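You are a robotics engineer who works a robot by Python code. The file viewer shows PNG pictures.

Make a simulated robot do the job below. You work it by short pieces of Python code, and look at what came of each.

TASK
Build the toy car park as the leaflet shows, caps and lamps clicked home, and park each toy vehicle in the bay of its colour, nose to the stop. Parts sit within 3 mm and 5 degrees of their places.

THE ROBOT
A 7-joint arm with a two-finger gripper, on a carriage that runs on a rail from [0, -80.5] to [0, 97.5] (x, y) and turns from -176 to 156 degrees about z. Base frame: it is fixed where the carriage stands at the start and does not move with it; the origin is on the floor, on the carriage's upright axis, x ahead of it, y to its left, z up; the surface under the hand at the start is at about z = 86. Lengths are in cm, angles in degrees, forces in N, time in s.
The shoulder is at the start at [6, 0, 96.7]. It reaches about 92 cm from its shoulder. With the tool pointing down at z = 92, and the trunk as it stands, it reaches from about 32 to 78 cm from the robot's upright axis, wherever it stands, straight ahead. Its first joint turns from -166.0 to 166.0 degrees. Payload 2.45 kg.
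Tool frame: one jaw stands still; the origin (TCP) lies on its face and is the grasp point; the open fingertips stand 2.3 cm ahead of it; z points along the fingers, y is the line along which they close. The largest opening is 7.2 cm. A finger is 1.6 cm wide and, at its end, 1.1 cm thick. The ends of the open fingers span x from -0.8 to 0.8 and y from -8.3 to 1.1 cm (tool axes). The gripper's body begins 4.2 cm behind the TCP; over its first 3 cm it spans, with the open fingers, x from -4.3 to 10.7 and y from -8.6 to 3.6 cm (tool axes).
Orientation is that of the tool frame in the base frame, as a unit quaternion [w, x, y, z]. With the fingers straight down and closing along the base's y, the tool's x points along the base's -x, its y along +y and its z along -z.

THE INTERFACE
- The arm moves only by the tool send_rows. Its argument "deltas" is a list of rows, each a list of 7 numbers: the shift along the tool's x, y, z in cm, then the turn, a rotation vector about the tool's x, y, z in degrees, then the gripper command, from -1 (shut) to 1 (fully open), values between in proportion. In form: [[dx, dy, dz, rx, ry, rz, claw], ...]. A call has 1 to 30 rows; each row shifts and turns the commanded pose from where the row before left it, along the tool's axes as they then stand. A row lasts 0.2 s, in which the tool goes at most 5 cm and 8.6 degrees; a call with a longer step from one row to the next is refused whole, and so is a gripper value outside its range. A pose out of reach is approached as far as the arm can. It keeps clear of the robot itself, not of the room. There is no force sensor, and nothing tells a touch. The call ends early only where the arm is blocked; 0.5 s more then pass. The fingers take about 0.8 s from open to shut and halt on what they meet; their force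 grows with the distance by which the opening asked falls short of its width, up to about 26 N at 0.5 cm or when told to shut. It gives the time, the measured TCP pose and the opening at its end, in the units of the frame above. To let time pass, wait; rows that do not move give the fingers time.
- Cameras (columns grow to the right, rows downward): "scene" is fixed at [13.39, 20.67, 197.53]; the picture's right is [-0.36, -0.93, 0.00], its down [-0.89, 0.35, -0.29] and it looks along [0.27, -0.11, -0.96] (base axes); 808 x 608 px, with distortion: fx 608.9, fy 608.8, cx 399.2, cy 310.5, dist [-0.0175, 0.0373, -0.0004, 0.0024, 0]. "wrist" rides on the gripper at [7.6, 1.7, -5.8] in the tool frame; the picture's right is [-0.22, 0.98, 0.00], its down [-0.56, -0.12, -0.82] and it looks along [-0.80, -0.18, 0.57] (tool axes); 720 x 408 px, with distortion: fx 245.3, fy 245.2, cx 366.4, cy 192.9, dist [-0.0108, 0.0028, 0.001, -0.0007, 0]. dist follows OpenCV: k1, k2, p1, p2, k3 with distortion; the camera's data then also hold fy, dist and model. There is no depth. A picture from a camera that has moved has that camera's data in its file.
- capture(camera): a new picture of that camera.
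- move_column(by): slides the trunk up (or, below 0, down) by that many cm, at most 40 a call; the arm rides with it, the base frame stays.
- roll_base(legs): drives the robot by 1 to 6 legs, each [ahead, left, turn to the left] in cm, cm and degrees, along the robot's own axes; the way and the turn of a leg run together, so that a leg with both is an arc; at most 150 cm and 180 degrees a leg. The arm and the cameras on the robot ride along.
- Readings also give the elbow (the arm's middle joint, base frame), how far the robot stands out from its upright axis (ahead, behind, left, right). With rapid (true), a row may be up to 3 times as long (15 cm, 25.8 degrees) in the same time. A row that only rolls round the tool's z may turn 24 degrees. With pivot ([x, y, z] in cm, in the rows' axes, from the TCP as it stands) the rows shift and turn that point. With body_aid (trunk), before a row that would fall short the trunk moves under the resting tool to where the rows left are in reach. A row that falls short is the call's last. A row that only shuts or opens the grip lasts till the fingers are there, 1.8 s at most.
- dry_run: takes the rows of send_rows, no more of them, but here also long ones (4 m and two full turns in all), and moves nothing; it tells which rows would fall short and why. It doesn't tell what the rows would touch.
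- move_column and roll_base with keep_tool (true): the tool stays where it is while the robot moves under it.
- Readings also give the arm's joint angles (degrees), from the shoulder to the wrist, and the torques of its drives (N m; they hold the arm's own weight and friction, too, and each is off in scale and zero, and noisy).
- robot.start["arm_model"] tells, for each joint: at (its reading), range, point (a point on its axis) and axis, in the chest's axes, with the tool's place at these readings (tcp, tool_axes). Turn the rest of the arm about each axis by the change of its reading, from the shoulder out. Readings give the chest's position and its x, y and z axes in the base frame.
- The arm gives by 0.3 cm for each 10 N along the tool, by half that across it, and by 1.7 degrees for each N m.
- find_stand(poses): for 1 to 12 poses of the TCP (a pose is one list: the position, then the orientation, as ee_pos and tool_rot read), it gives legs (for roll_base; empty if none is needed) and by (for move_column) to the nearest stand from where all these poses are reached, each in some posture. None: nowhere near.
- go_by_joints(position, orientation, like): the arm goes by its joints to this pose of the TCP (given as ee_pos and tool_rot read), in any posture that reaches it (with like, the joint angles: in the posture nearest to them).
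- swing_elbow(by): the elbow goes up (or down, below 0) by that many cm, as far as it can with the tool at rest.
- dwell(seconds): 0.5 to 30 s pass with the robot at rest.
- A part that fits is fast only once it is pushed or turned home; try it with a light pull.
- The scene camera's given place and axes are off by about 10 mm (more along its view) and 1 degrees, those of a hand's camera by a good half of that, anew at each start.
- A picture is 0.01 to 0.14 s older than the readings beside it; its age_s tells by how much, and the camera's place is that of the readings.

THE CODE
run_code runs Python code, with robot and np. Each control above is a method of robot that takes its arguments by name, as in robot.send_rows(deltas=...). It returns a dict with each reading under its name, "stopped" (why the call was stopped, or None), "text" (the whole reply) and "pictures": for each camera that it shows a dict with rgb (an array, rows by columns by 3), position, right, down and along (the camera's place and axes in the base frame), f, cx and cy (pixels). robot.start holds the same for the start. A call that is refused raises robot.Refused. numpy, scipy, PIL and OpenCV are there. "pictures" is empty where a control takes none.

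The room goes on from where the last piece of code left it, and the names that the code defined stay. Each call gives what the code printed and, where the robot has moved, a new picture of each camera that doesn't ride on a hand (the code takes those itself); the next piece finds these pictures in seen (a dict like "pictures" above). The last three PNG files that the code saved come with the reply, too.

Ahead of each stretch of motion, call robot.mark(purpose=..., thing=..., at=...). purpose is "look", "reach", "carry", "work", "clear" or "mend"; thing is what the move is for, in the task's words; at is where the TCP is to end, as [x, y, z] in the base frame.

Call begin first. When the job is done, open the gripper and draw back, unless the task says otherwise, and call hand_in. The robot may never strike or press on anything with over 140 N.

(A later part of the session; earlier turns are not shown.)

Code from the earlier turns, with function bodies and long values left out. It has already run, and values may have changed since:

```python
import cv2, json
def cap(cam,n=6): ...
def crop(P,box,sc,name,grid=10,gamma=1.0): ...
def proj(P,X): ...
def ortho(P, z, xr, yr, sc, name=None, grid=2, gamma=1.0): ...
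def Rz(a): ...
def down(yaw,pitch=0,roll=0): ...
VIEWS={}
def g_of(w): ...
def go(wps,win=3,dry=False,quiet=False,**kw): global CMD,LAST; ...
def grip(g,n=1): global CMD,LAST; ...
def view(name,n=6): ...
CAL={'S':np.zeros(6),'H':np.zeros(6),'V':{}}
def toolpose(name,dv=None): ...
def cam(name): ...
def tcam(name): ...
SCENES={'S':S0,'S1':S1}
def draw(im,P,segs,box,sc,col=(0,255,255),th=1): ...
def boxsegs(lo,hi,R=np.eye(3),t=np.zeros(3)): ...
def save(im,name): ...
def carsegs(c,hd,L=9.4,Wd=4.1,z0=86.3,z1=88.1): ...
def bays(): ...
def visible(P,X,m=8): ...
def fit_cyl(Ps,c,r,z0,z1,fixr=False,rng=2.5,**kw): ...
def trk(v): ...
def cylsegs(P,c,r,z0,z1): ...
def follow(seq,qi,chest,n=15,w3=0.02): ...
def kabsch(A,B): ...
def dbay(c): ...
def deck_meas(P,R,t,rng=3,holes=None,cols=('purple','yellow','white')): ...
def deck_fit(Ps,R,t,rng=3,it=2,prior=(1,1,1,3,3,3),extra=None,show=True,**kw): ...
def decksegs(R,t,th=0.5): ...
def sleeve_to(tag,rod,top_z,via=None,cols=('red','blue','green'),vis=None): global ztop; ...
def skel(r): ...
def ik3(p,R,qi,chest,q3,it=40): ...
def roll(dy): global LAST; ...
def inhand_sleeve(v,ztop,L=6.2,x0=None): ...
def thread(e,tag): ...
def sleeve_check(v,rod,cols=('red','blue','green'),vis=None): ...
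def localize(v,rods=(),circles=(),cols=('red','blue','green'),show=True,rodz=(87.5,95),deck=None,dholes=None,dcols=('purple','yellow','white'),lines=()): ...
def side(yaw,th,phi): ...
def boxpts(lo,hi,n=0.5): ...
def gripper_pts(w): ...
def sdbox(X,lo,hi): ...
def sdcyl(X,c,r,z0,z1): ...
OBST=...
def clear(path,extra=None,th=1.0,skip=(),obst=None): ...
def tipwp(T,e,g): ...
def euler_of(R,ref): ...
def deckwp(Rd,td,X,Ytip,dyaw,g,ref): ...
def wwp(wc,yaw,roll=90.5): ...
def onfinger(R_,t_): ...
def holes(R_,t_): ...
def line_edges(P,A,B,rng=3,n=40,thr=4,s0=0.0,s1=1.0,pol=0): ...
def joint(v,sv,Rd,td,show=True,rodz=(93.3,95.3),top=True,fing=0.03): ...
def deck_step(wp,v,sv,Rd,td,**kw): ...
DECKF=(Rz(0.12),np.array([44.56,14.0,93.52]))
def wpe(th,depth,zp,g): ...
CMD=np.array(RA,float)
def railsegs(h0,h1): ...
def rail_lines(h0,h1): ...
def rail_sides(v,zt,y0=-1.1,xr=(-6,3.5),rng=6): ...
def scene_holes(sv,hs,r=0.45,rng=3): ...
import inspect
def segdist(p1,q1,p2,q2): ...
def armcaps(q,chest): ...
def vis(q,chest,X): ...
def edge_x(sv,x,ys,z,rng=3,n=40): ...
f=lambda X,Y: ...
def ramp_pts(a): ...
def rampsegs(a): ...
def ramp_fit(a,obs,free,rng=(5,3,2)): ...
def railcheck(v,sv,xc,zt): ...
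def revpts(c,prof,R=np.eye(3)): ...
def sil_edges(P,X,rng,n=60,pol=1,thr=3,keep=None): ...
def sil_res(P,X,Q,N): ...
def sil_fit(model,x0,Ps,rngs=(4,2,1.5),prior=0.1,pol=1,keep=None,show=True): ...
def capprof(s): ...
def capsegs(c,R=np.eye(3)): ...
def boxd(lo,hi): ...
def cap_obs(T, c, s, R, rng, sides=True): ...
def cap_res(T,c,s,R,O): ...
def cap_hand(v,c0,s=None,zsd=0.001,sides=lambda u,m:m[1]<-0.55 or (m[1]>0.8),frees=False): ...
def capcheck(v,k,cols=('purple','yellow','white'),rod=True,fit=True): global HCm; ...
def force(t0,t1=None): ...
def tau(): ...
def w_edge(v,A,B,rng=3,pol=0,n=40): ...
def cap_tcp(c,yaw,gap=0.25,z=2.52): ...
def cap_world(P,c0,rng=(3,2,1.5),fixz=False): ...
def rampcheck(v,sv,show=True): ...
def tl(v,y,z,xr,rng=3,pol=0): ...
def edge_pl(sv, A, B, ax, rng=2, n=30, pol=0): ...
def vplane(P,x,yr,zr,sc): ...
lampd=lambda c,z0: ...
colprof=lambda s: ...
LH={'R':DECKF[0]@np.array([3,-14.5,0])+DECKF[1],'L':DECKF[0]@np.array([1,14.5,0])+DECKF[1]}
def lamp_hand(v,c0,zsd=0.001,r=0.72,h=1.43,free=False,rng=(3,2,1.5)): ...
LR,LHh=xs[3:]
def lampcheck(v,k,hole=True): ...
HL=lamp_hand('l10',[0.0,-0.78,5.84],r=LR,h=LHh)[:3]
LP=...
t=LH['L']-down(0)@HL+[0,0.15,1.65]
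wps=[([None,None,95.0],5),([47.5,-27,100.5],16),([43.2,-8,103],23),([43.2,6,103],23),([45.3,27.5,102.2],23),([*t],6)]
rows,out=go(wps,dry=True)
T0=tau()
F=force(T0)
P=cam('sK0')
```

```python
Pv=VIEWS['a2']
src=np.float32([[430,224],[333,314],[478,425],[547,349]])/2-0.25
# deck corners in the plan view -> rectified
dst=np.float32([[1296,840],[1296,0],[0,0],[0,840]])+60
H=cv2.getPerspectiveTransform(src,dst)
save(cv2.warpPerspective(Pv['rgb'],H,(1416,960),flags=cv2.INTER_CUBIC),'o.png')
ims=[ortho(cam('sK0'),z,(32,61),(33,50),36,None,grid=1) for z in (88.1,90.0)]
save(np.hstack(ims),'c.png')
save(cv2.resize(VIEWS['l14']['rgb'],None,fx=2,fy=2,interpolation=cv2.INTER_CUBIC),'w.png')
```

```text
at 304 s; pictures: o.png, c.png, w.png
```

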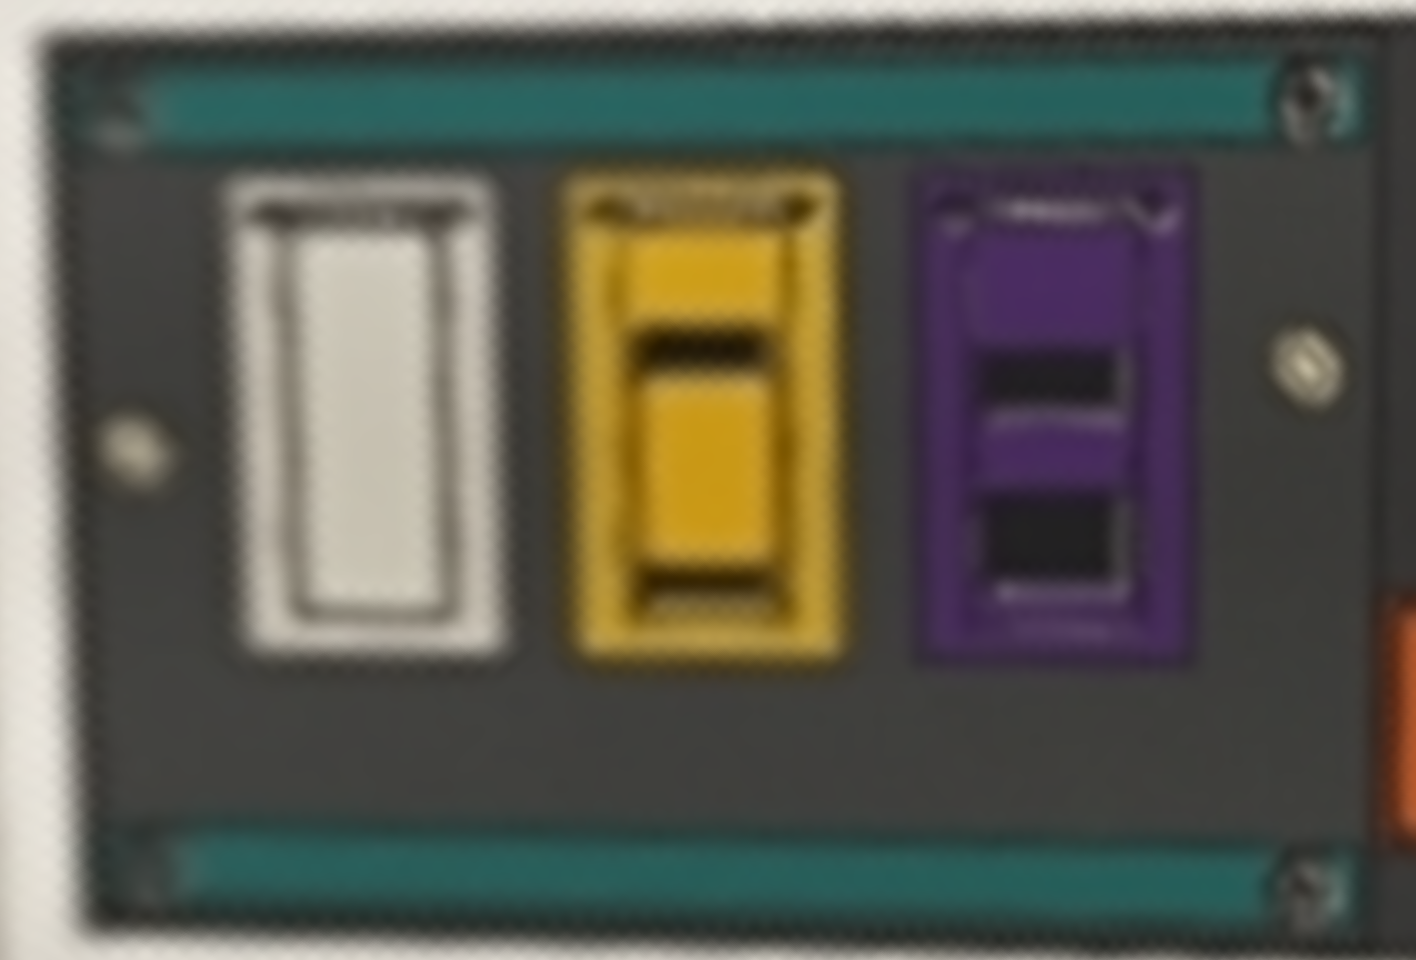

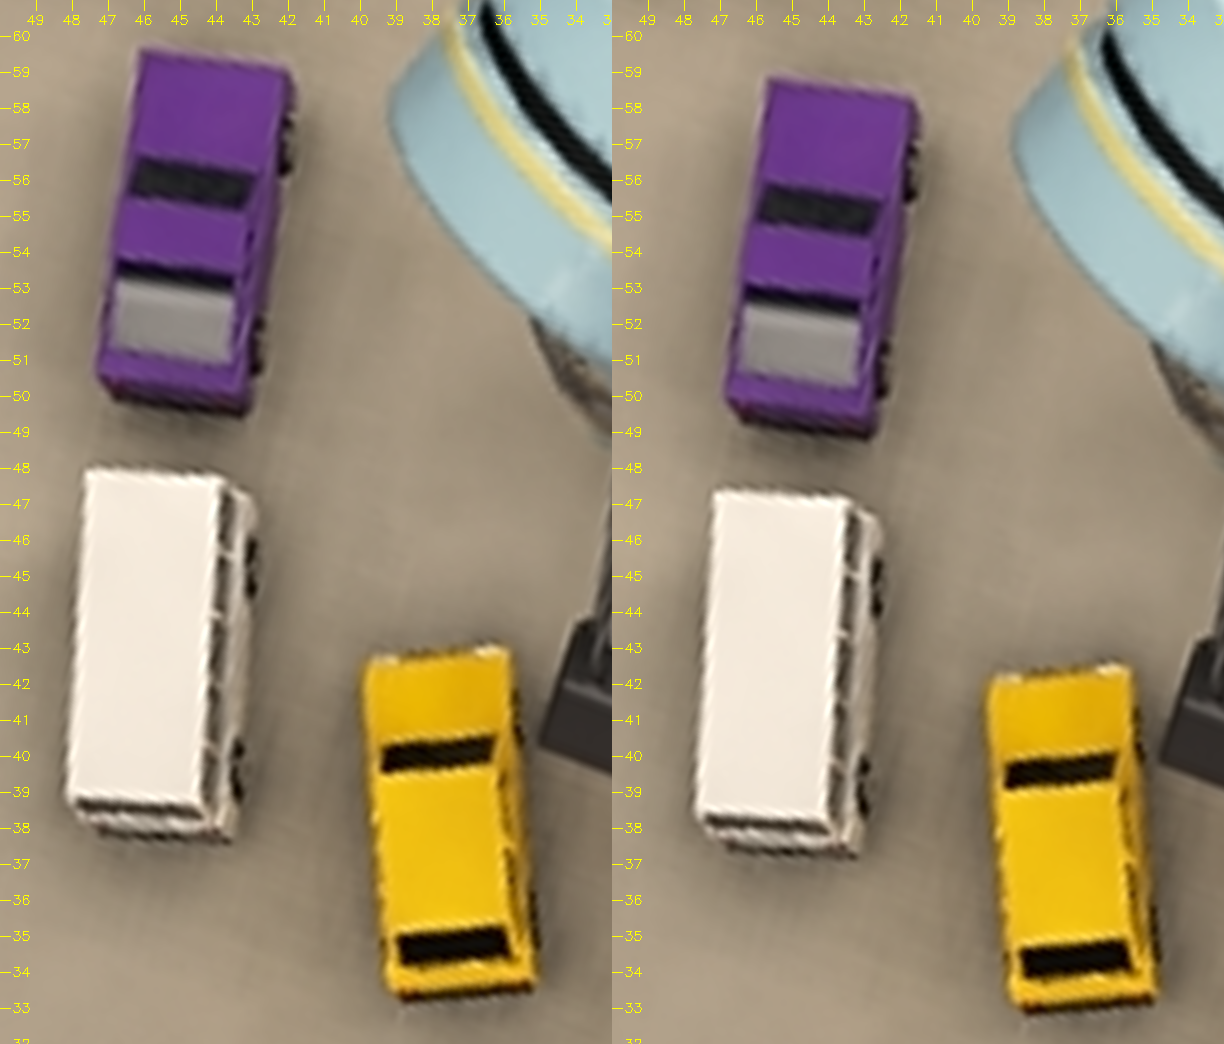

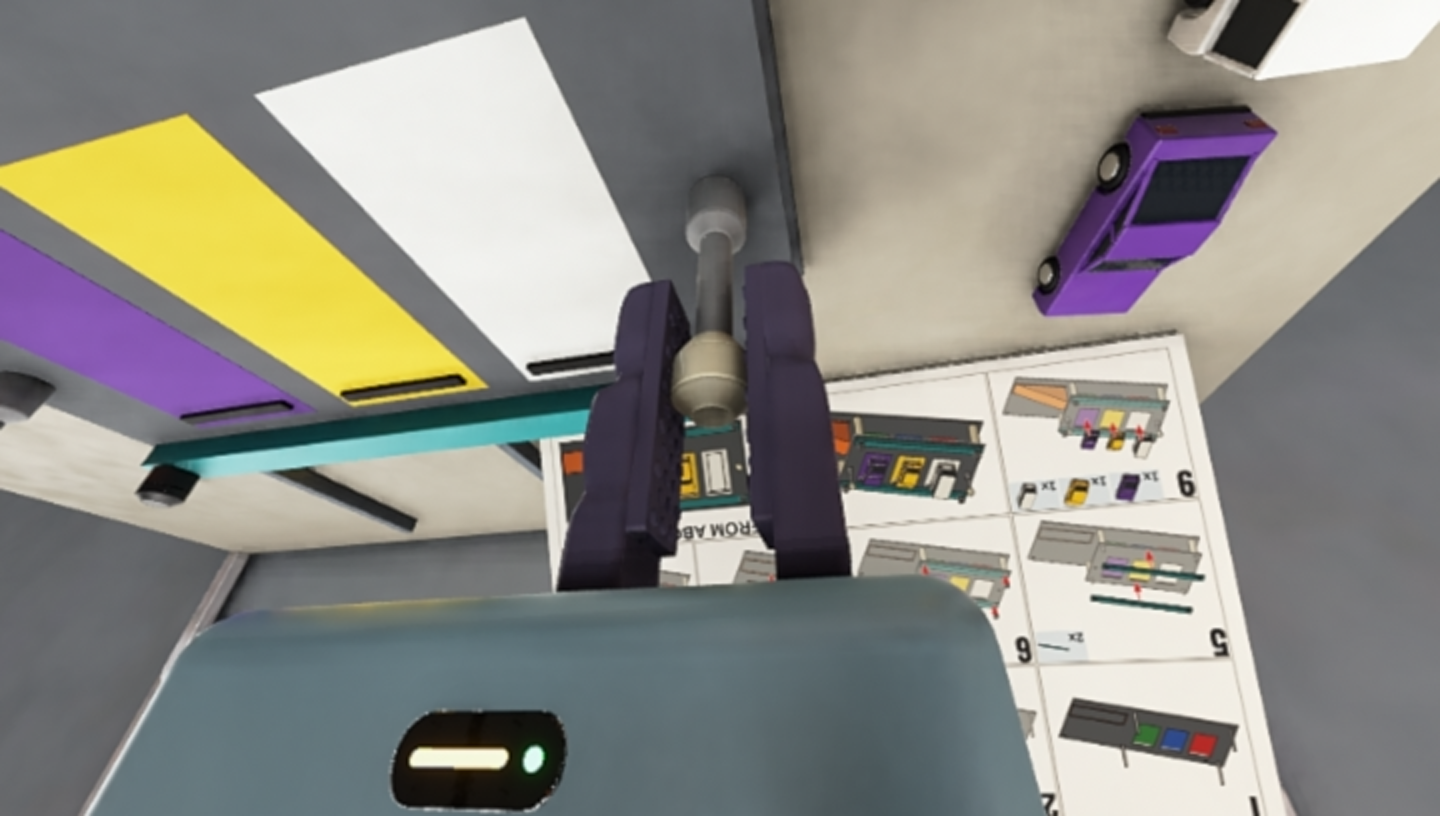

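```python
def boxc(lo,hi,R=np.eye(3),t=np.zeros(3)):
    return np.array([[x,y,z] for x in (lo[0],hi[0]) for y in (lo[1],hi[1]) for z in (lo[2],hi[2])])@R.T+t
stop=lambda x,yc:boxc((x[0],yc-x[2],0),(x[1],yc+x[2],x[3]),*DECKF)
xs=sil_fit(lambda x:stop(x,0),[6.3,6.85,2.75,0.3],[cam(v) for v in ('a5','a3','c6','l3','k3')],rngs=(3,2,1.5),prior=0.5)
print('stop x',xs[:2]+44.56)
import re
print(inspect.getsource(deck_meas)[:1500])
ims=[]
for v in ('a5','c6'):
    Pv=cam(v); u=proj(Pv,[51.1,14,93.6]).astype(int); box=(u[0]-70,max(0,u[1]-70),u[0]+70,max(0,u[1]-70)+140); im=crop(Pv,box,5,None,grid=0); draw(im,Pv,boxsegs((xs[0],-xs[2],0),(xs[1],xs[2],xs[3]),*DECKF),box,5); ims.append(im)
save(np.hstack(ims),'c.png')
best=[]
for v in VIEWS:
    try: Pv=cam(v)
    except Exception: continue
    for k,c in (('p',[54.6,44.6,88]),('w',[42.7,45.6,88]),('y',[38.3,37.6,88])):
        c=np.array(c); u=proj(Pv,c); d=np.linalg.norm(Pv['position']-c); cz=(c-Pv['position'])@Pv['along']
        if 30<u[0]<690 and 30<u[1]<265 and cz/d>0.5 and d<30: best.append((float(round(d,1)),v,k,v in CAL['V']))
best.sort(key=lambda x:x[0]); print(best)
```

```text
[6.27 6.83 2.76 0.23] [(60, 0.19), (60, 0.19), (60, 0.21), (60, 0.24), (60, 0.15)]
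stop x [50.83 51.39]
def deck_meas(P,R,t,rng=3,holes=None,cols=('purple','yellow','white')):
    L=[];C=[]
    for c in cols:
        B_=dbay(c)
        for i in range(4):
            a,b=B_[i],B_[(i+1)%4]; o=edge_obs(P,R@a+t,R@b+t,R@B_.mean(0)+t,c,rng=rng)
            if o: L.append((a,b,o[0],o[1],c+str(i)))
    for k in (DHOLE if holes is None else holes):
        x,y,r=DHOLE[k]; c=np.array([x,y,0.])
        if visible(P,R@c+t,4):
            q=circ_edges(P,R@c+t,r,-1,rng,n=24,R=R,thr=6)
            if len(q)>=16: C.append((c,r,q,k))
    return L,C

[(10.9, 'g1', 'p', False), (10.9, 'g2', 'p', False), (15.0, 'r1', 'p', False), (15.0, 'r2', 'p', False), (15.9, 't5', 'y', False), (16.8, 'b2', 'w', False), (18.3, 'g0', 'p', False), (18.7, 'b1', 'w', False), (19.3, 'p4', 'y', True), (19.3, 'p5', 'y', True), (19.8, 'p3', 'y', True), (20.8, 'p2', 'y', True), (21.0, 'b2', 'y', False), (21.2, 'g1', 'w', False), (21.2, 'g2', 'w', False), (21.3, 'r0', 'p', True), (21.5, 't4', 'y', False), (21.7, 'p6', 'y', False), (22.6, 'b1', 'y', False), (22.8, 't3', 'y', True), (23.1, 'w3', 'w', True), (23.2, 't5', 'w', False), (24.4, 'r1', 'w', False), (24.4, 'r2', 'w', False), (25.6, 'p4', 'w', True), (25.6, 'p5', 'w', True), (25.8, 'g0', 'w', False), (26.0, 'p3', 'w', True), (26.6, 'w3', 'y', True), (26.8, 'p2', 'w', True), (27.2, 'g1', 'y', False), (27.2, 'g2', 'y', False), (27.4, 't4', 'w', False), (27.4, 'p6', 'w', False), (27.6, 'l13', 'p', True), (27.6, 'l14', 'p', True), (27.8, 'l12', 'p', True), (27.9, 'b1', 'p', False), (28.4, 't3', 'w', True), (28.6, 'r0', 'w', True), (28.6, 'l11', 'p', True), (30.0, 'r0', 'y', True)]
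at 304 s; pictures: c.png
```

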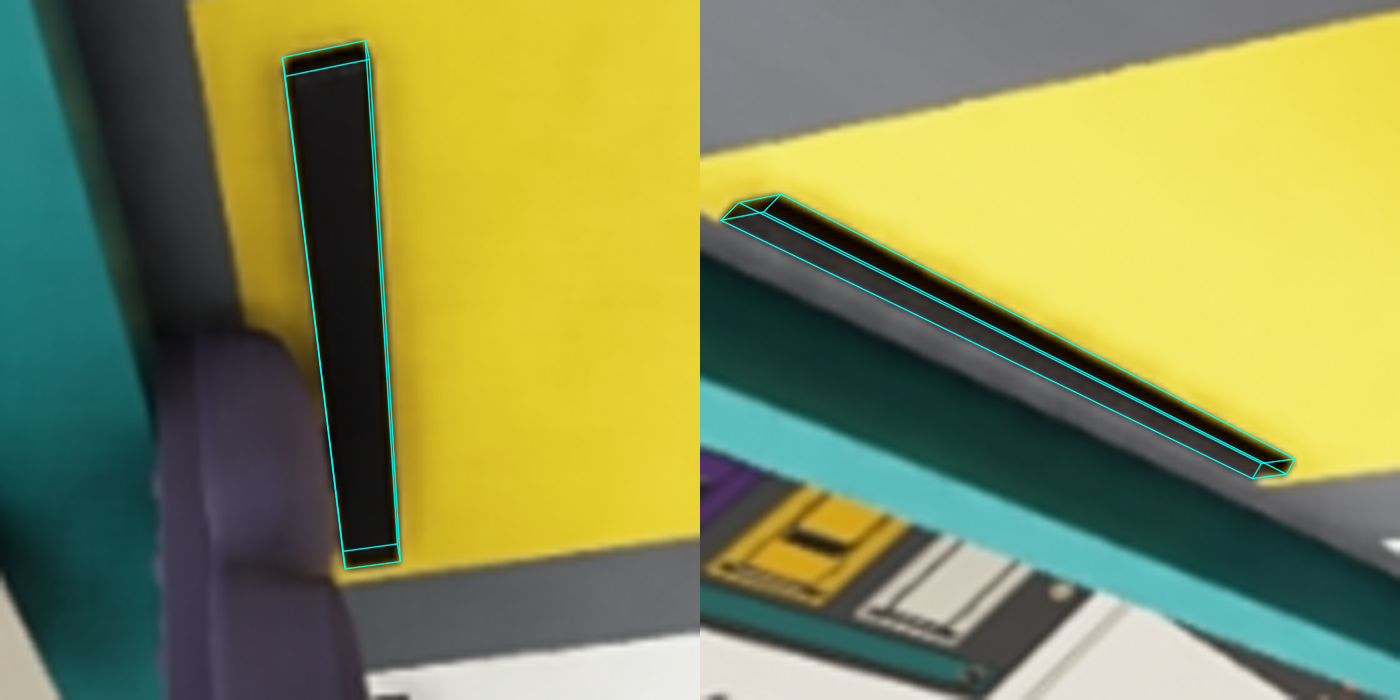

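```python
CAR={'p':[54.68,44.7,-6.8,9.2,4.2],'w':[42.7,45.65,-3.6,9.2,4.2],'y':[38.3,37.7,4.2,9.2,4.2]}
def carshow(k,vs,name,z0=86.4,z1=88.1,S=440):
    ims=[]; c=CAR[k]
    for v in vs:
        Pv=cam(v); X=boxc((-c[3]/2,-c[4]/2,86),(c[3]/2,c[4]/2,90.3),Rz(c[2]),np.r_[c[:2],0]); u=proj(Pv,X); H_,W_=Pv['rgb'].shape[:2]
        u=np.clip(u,[0,0],[W_,H_]); m=(u.min(0)+u.max(0))/2; h=int(min(200,(u.max(0)-u.min(0)).max()/2+6)); x0=int(np.clip(m[0]-h,0,W_-2*h)); y0=int(np.clip(m[1]-h,0,H_-2*h)); box=(x0,y0,x0+2*h,y0+2*h); sc=S/(2*h)
        im=crop(Pv,box,sc,None,grid=0); im=np.ascontiguousarray(cv2.resize(im,(S,S))); draw(im,Pv,carsegs(c[:2],c[2],c[3],c[4],z0,z1),box,sc); cv2.putText(im,v,(5,20),0,0.7,(255,255,0),2); ims.append(im)
    while len(ims)%3: ims.append(ims[0]*0)
    save(np.vstack([np.hstack(ims[i:i+3]) for i in range(0,len(ims),3)]),name)
carshow('p',['sK0','r0','l14','g0','r1','k3'],'o.png'); carshow('w',['sK0','w3','b1','b2','p4','r0'],'c.png'); carshow('y',['sK0','p4','t3','b1','w3','r0'],'w.png')
```

```text
at 304 s; pictures: o.png, c.png, w.png
```

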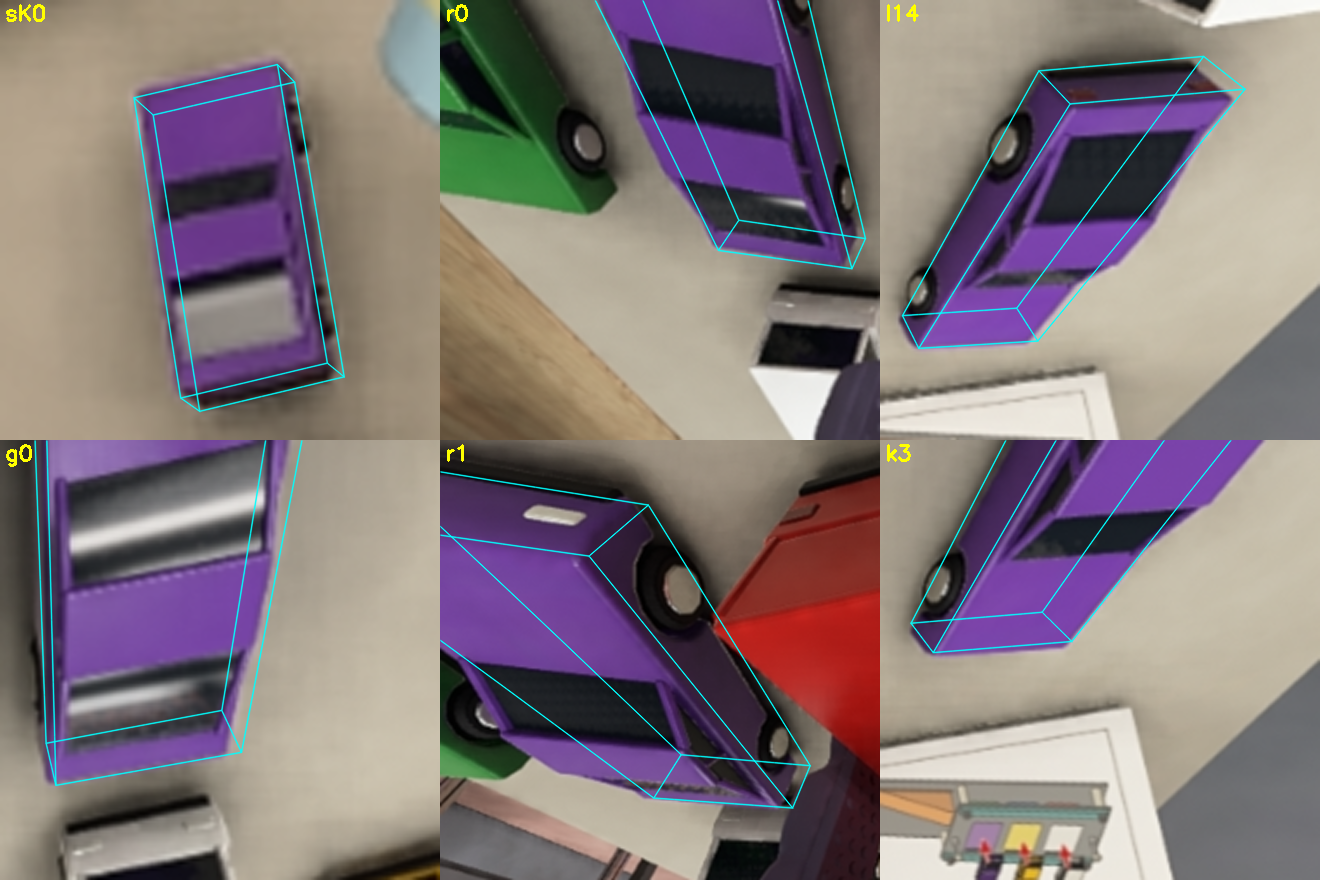

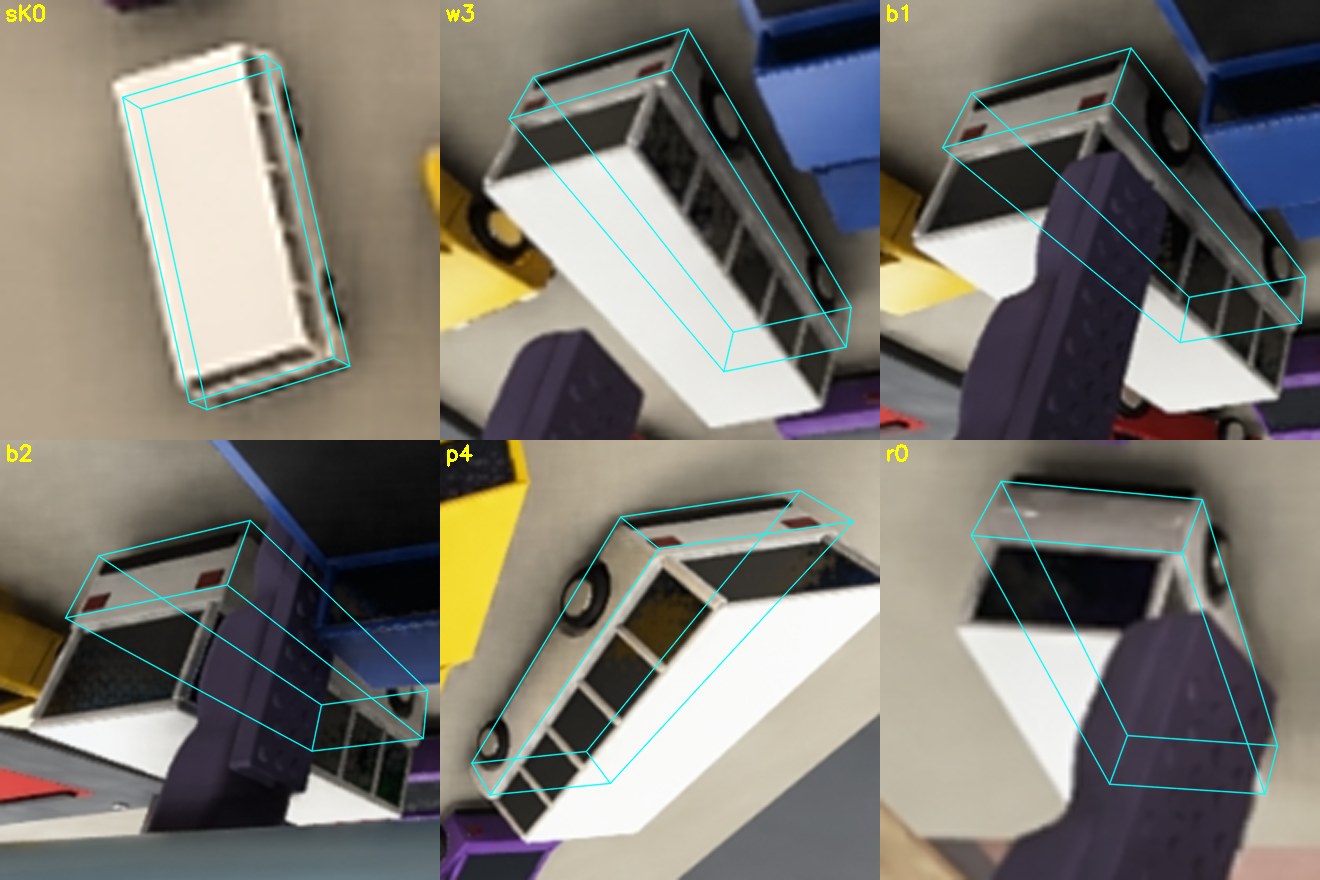

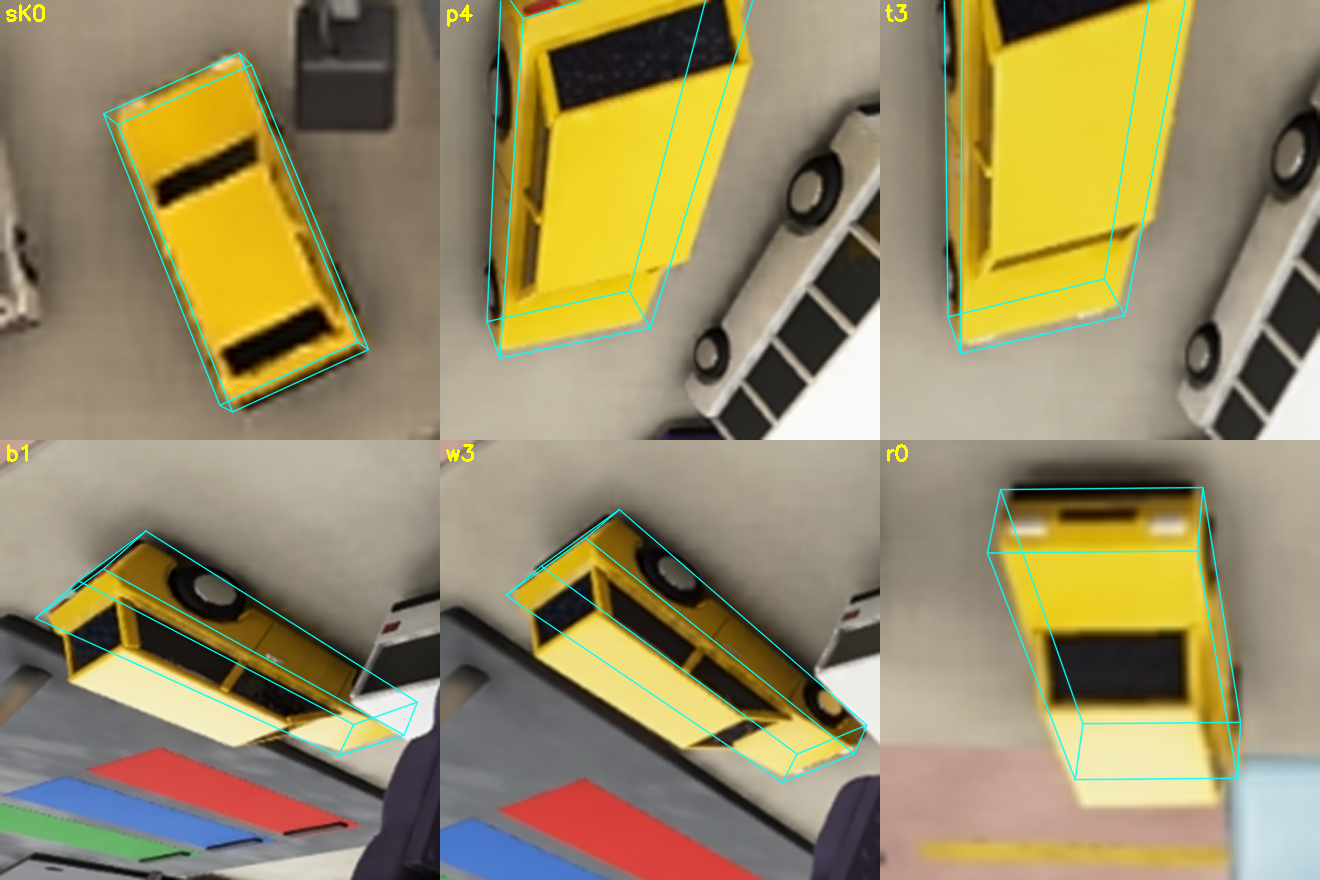

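```python
CAR={'p':[54.72,44.74,-6.8,9.2,4.15],'w':[42.75,45.62,-3.6,9.2,4.2],'y':[38.25,37.68,4.2,9.2,4.15]}
OBST['lamps']=lambda X:np.minimum(lampd(LH['R'],93.52)(X),lampd(LH['L'],93.52)(X))
def card(c,z0,h):
    f=boxd((-4.7,-2.15,z0),(4.7,2.15,z0+h)); return lambda X:f((X-np.r_[c[:2],0])@Rz(c[2]))
OBST.pop('cars',None)
for k,h in (('p',3.4),('w',4.4),('y',3.7)): OBST['car'+k]=card(CAR[k],85.92,h)
def car_tcp(k,z,gap=0.3): c=CAR[k]; return np.r_[c[:2],0]+Rz(c[2])@np.array([0,c[4]/2+gap,z])
robot.mark(purpose='clear',thing='second lamp',at=[45.6,29.7,103.4])
go([([None,None,99.40],3,40,0.2),([None,None,None,None,None,None,g_of(2.7)],5,40,0.2),([None,29.69],5,40,0.5),([None,None,103.6],10)],win=2)
view('l15')
t=car_tcp('p',89.3)
robot.mark(purpose='reach',thing='purple car',at=list(t))
roll(18)
wps=[([53.8,47.3,98,-6,0,0,g_of(5.3)],18),([t[0],t[1]+0.15,93.0,-6.8],12)]
rows,out=go(wps,dry=True); clear(out,th=1.5)
go(wps)
view('cp0'); SCENES['sK1']=cap('scene',8); print(toolpose('cp0')[0])
def wshow(v,segs,name,box=(160,0,560,300),sc=3):
    im=crop(VIEWS[v],box,sc,None,grid=0); draw(im,cam(v),segs,box,sc); save(im,name)
c=CAR['p']; wshow('cp0',carsegs(c[:2],c[2],c[3],c[4],86.4,88.0),'w.png')
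```

```text
t 306.5 pos [ 45.62  29.47 103.72] err [ 0.01 -0.22  0.12] roterr [0. 0. 0.] w 2.7 stopped None 
  q [-30.3, 38.4, 32.1, 71.6, -46.3, 89.7, 35.0] tau [-1.0, -21.21, 2.42, -7.97, -0.17, 0.13, -0.02]
t: 308.2 | ee_pos: [45.61, 47.38, 103.68] | tool_rot: [0.0, 0.0, 1.0, 0.0] | gripper_width: 2.7 | joint angles: [-30.3, 38.4, 32.1, 71.6, -46.3, 89.7, 35.0] | joint torques: [-0.6, -21.46, 3.08, -7.62, -0.1, 0.0, 0.02] | elbow: [29.22, 19.71, 126.4] | trunk travel left (down, up): [-45.1, 13.9] | robot x, y, heading: [0.08, 3.95, -0.1] | stands out: [51.7, 22.8, 114.6, 105.4] | chest position: [0.18, 3.9, 96.81] | chest axes: [[1.0, -0.0022, -0.0001], [0.0022, 1.0, 0.0], [0.0001, 0.0, 1.0]]
t 308.2 pos [ 45.61  47.38 103.68] err [ 0.   -0.27  0.08] roterr [0. 0. 0.] w 2.7 stopped None 
  q [-30.3, 38.4, 32.1, 71.6, -46.3, 89.7, 35.0] tau [-0.6, -21.46, 3.08, -7.62, -0.1, 0.0, 0.02]
7 rows every row is in reach
{('ffinger', 'carp'): (np.float64(1.43), 6)}
t 310.1 pos [54.9  47.08 93.13] err [-0.1  -0.17  0.13] roterr [0.12 0.11 0.15] w 5.3 stopped None 
  q [-29.3, 52.6, 26.9, 61.6, -46.4, 83.5, 36.8] tau [-0.5, -25.34, 3.12, -7.11, -0.03, -0.04, 0.0]
[54.97 47.04 93.06]
at 310 s; pictures: scene, w.png
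```

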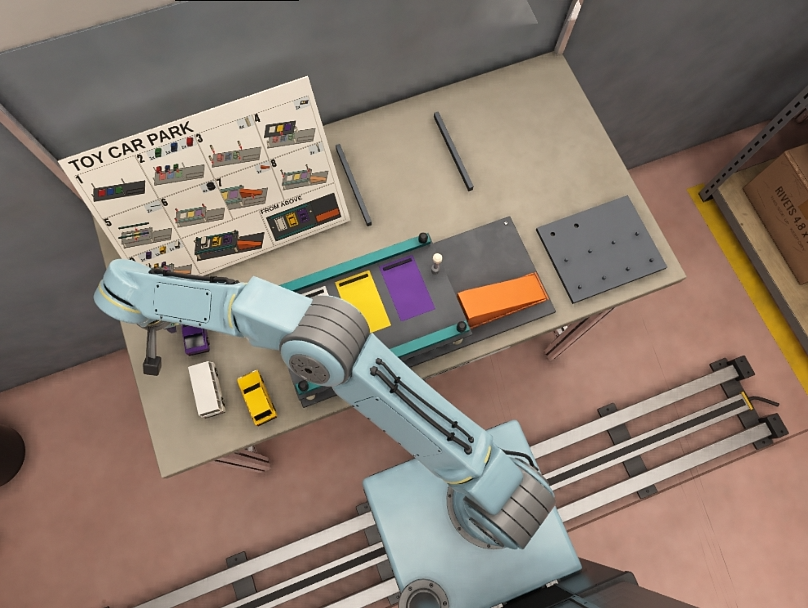

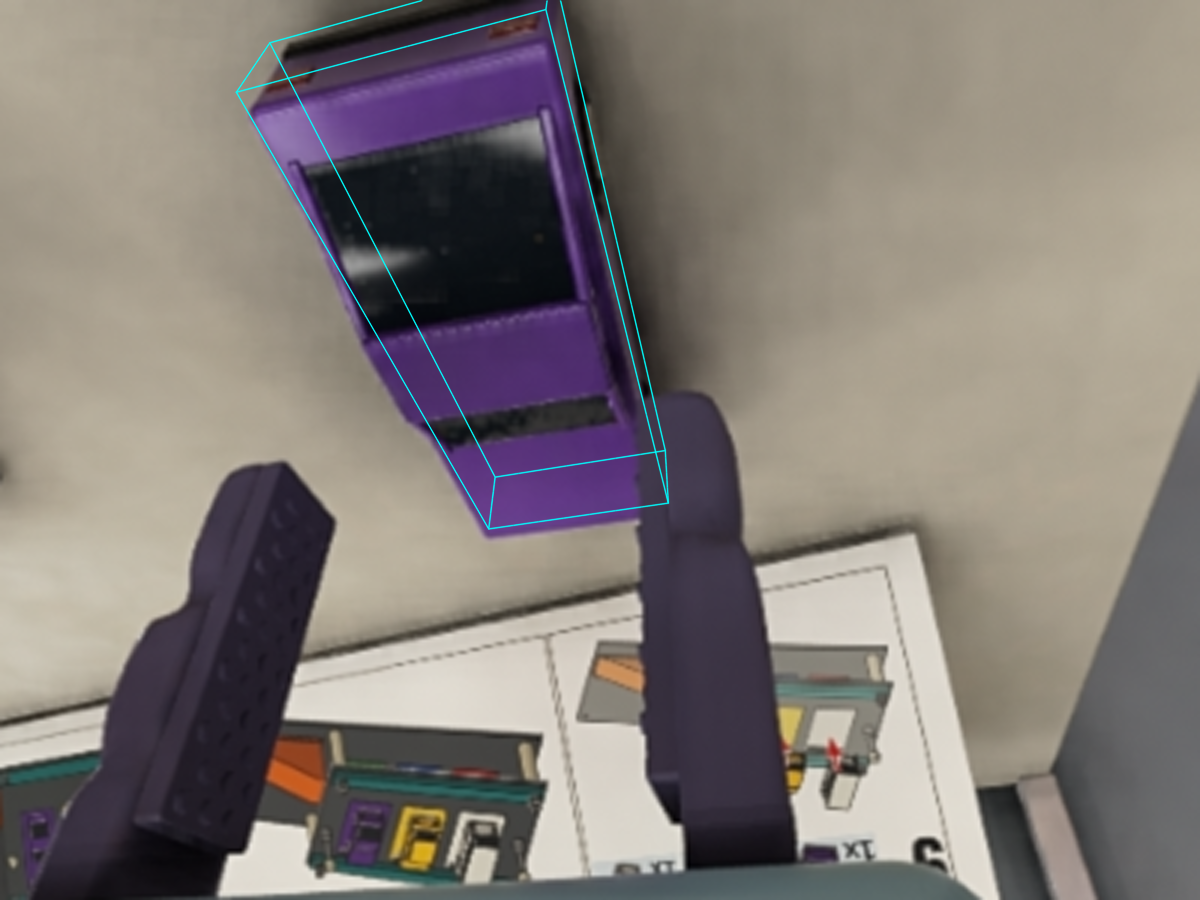

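```python
def side(P,k,yoff,sc=100,zr=(85.7,90.6)):
    c=CAR[k]; xs=-5.3+(np.arange(int(10.6*sc))+.5)/sc; zs=zr[1]-(np.arange(int((zr[1]-zr[0])*sc))+.5)/sc
    X,Z=np.meshgrid(xs,zs); Q=np.stack([X,np.full_like(X,yoff),Z],-1)@Rz(c[2]).T+np.r_[c[:2],0]; uv=proj(P,Q).astype(np.float32); im=cv2.remap(P['rgb'],uv[...,0],uv[...,1],cv2.INTER_CUBIC)
    for z in np.arange(np.ceil(zr[0]),zr[1]):
        v=int((zr[1]-z)*sc); cv2.line(im,(0,v),(10,v),(0,255,255),1); cv2.putText(im,'%g'%z,(12,v+4),0,0.45,(0,255,255),1)
    for x in np.arange(-5,5.1,1):
        u=int((x+5.3)*sc); cv2.line(im,(u,im.shape[0]-12),(u,im.shape[0]),(0,255,255),1); cv2.putText(im,'%g'%x,(u-8,im.shape[0]-16),0,0.45,(0,255,255),1)
    return im
def top(P,k,z,sc=100):
    c=CAR[k]; xs=-5.3+(np.arange(int(10.6*sc))+.5)/sc; ys=2.7-(np.arange(int(5.4*sc))+.5)/sc
    X,Y=np.meshgrid(xs,ys); Q=np.stack([X,Y,np.full_like(X,z)],-1)@Rz(c[2]).T+np.r_[c[:2],0]; uv=proj(P,Q).astype(np.float32); im=cv2.remap(P['rgb'],uv[...,0],uv[...,1],cv2.INTER_CUBIC)
    for y in np.arange(-2,2.1,1):
        v=int((2.7-y)*sc); cv2.line(im,(0,v),(10,v),(0,255,255),1); cv2.putText(im,'%g'%y,(12,v+4),0,0.45,(0,255,255),1)
    for x in np.arange(-5,5.1,1):
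        u=int((x+5.3)*sc); cv2.line(im,(u,im.shape[0]-12),(u,im.shape[0]),(0,255,255),1); cv2.putText(im,'%g'%x,(u-8,im.shape[0]-16),0,0.45,(0,255,255),1)
    return im
save(np.vstack([side(cam('l14'),'p',-2.05,zr=(85.7,89.7)),side(cam('r1'),'p',2.05,zr=(85.7,89.7)),side(cam('r0'),'p',2.05,zr=(85.7,89.7))]),'o.png')
save(np.vstack([top(cam('cp0'),'p',88.1),top(cam('sK0'),'p',88.1)]),'c.png')
```

```text
at 310 s; pictures: o.png, c.png
```

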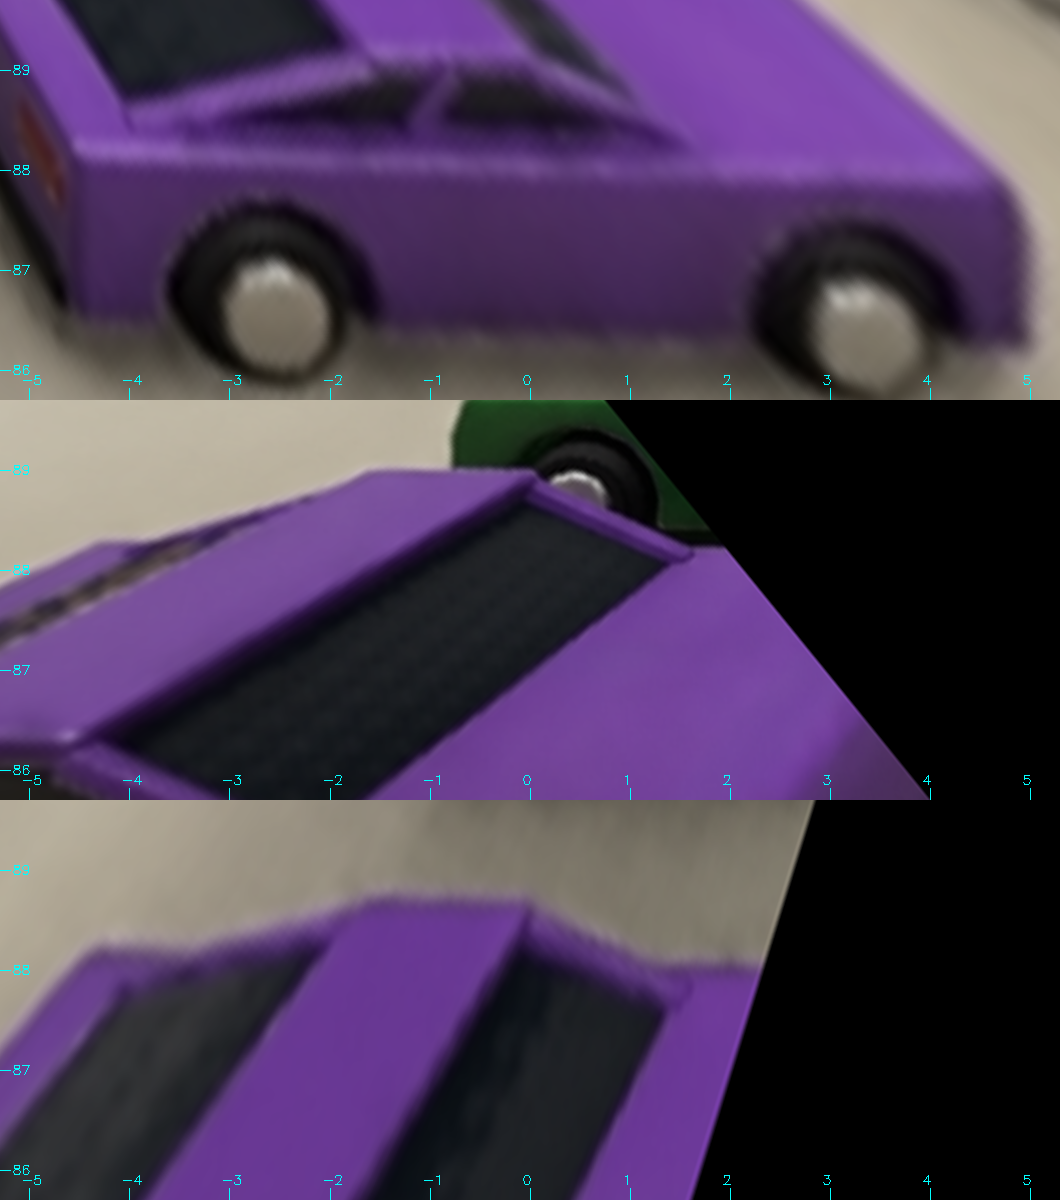

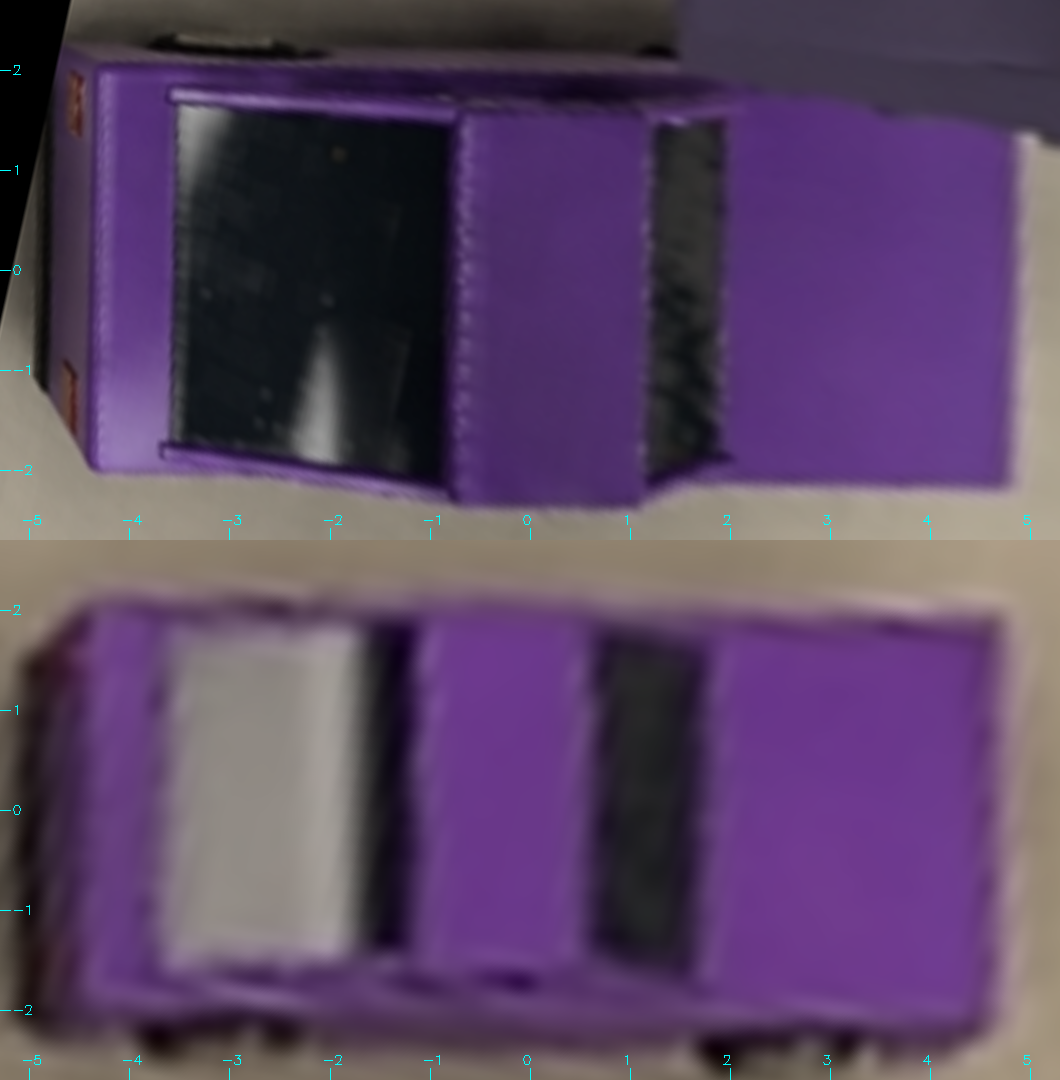

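```python
CAR['p']=[54.87,44.71,-7.7,9.2,4.05]
t=car_tcp('p',89.3,0.25)+[0.06,0.18,-0.05]
go([([t[0],t[1],91.0,-7.7],8,20),([*t],6)],win=2)
view('cp1'); grip(-1); view('cp2'); p,R=toolpose('cp2'); print(p)
def htop(v,z,sc=100,xr=(-5.5,5.5),yr=(-4.8,0.6)):
    # plan view in the hand's frame, on the plane z (tool); nose to the right
    P=tcam(v); xs=xr[0]+(np.arange(int((xr[1]-xr[0])*sc))+.5)/sc; ys=yr[1]-(np.arange(int((yr[1]-yr[0])*sc))+.5)/sc
    X,Y=np.meshgrid(xs,ys); uv=proj(P,np.stack([-X,Y,np.full_like(X,z)],-1)).astype(np.float32); im=cv2.remap(P['rgb'],uv[...,0],uv[...,1],cv2.INTER_CUBIC)
    for y in np.arange(np.ceil(yr[0]),yr[1],1):
        v_=int((yr[1]-y)*sc); cv2.line(im,(0,v_),(10,v_),(0,255,255),1); cv2.putText(im,'%g'%y,(12,v_+4),0,0.45,(0,255,255),1)
    for x in np.arange(np.ceil(xr[0]),xr[1],1):
        u=int((x-xr[0])*sc); cv2.line(im,(u,im.shape[0]-12),(u,im.shape[0]),(0,255,255),1); cv2.putText(im,'%g'%x,(u-8,im.shape[0]-16),0,0.45,(0,255,255),1)
    return im
save(np.vstack([htop('cp1',p[2]-88.1),htop('cp2',p[2]-88.1)]),'w.png')
```

```text
t 311.4 pos [55.09 47.01 89.36] err [-0.14 -0.13  0.11] roterr [ 0.11 -0.01  0.13] w 5.3 stopped None 
  q [-29.0, 54.9, 26.4, 63.7, -45.4, 78.2, 40.1] tau [-0.38, -25.77, 2.91, -6.92, -0.12, -0.04, 0.03]
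t 312.1 pos [55.1  46.99 89.34] err [-0.13 -0.15  0.09] roterr [ 0.11 -0.01  0.13] w 3.99 stopped None 
  q [-29.0, 54.9, 26.4, 63.8, -45.4, 78.2, 40.1] tau [-0.83, -25.92, 3.08, -7.28, -0.14, 0.02, 0.01]
[55.2  47.   89.35]
at 312 s; pictures: scene, w.png
```

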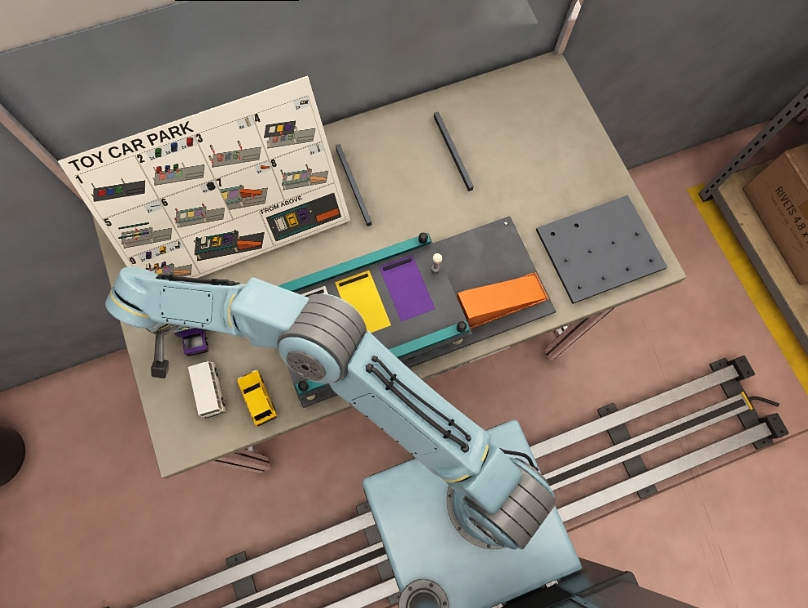

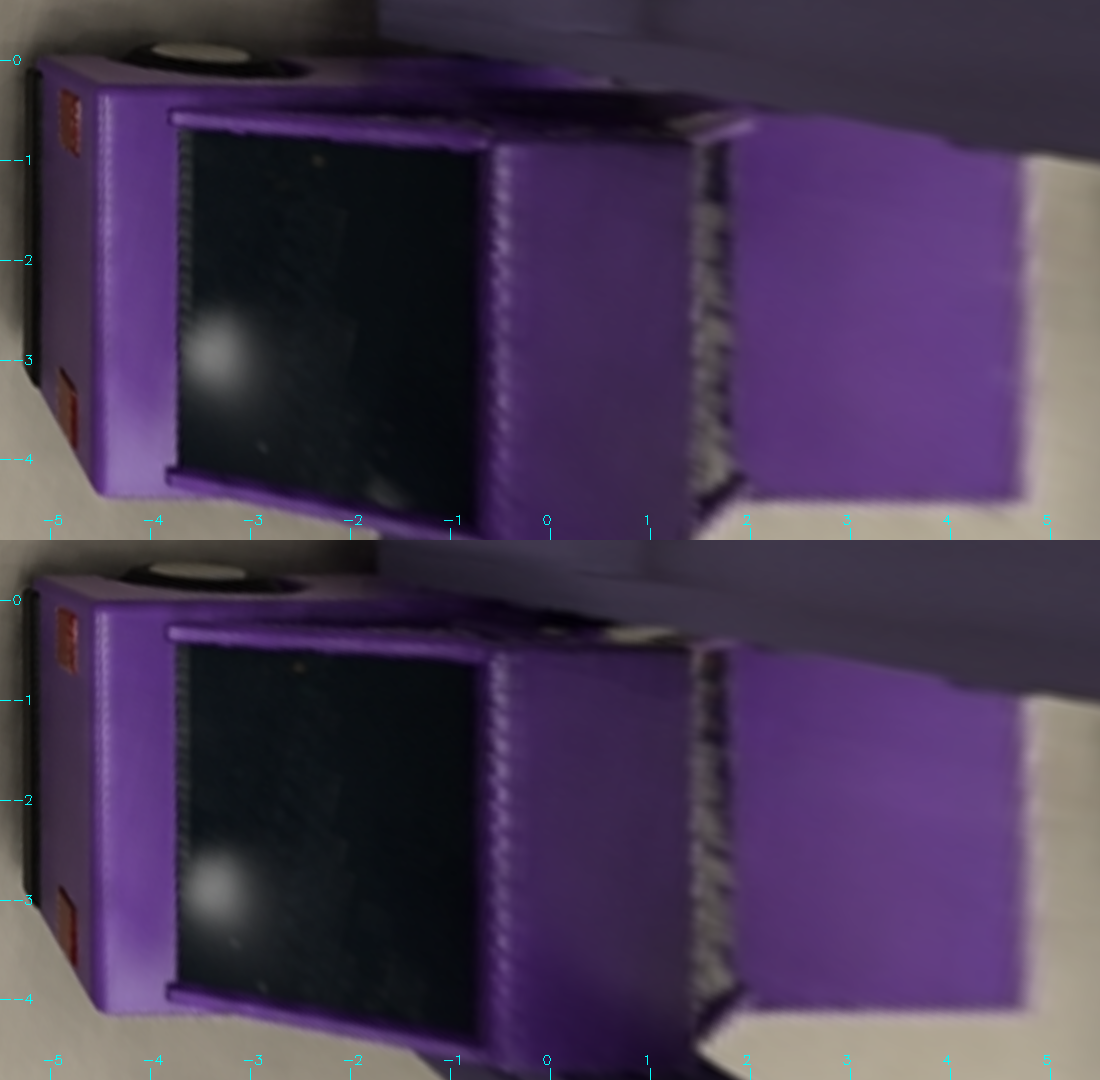

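```python
def carpts(h,z=3.42): return {'car':boxpts((-4.7,-4.15,z-h),(4.7,0.1,z),0.5)}
BAY={k:DECKF[0]@np.array([1.8,y,0])+DECKF[1] for k,y in (('p',-8.5),('y',0),('w',8.5))}; print(BAY, dbay('purple').mean(0))
OBST.pop('carp')
t=BAY['p']+[0,2.0,3.42]
robot.mark(purpose='carry',thing='purple car into the purple bay',at=list(t))
wps=[([None,None,93],12),([54.3,42,102,-6],20),([51.5,30,105,-3],22),([47,13,103.5,0],23),([t[0],t[1]+0.35,100.5,0.12],14),([t[0],t[1]+0.15,97.6],8)]
rows,out=go(wps,dry=True); clear(out[3:],carpts(3.4),th=1.5)
go(wps); T0=tau()
view('cp3'); SCENES['sK2']=cap('scene',8)
def baycheck(v,k,hc,cols=('purple','yellow','white'),h=2.3):
    p,R=localize(v,cols=(),deck=DECKF,dholes=[],dcols=cols); c=p+R@np.array(hc); yaw=np.degrees(np.arctan2(-R[1,0],-R[0,0]))
    print('TCP',p,'car',c.round(2),'off bay',(c-BAY[k]).round(2),'yaw',round(yaw,2))
    box=(120,0,560,300); im=crop(VIEWS[v],box,3,None,grid=0); B=dbay({'p':'purple','y':'yellow','w':'white'}[k])@DECKF[0].T+DECKF[1]
    draw(im,cam(v),[(B[i],B[(i+1)%4]) for i in range(4)],box,3,col=(255,0,0)); draw(im,cam(v),carsegs(c[:2],yaw,9.2,4.1,c[2]+0.5,c[2]+h),box,3); save(im,'w.png'); return c
baycheck('cp3','p',[0,-2.0,3.42])
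```

```text
{'p': array([46.38,  5.5 , 93.52]), 'y': array([46.36, 14.  , 93.52]), 'w': array([46.34, 22.5 , 93.52])} [ 1.8 -8.5  0. ]
17 rows every row is in reach
{('car', 'lamps'): (np.float64(0.95), 4), ('car', 'deck'): (np.float64(0.66), 13)}
t 315.9 pos [46.32  7.5  97.62] err [-0.06 -0.15  0.02] roterr [-0.    0.23  0.22] w 3.99 stopped None 
  q [20.3, 16.9, 30.5, 117.9, -26.3, 56.3, 1.3] tau [-0.41, -13.49, 0.86, -6.89, -0.16, -0.04, -0.02]
cp3 lines 8 rods [] circ [] dv [-0.01  0.08  0.01  0.02  0.08  0.12] sd [0.01 0.01 0.01 0.06 0.08 0.05] track [ 0.04 -0.08 -0.01] [0.05 0.26 0.3 ] rms 0.67
TCP [46.42  7.57 97.59] car [46.42  5.57 94.17] off bay [0.04 0.07 0.65] yaw 0.42
at 316 s; pictures: scene, w.png
```

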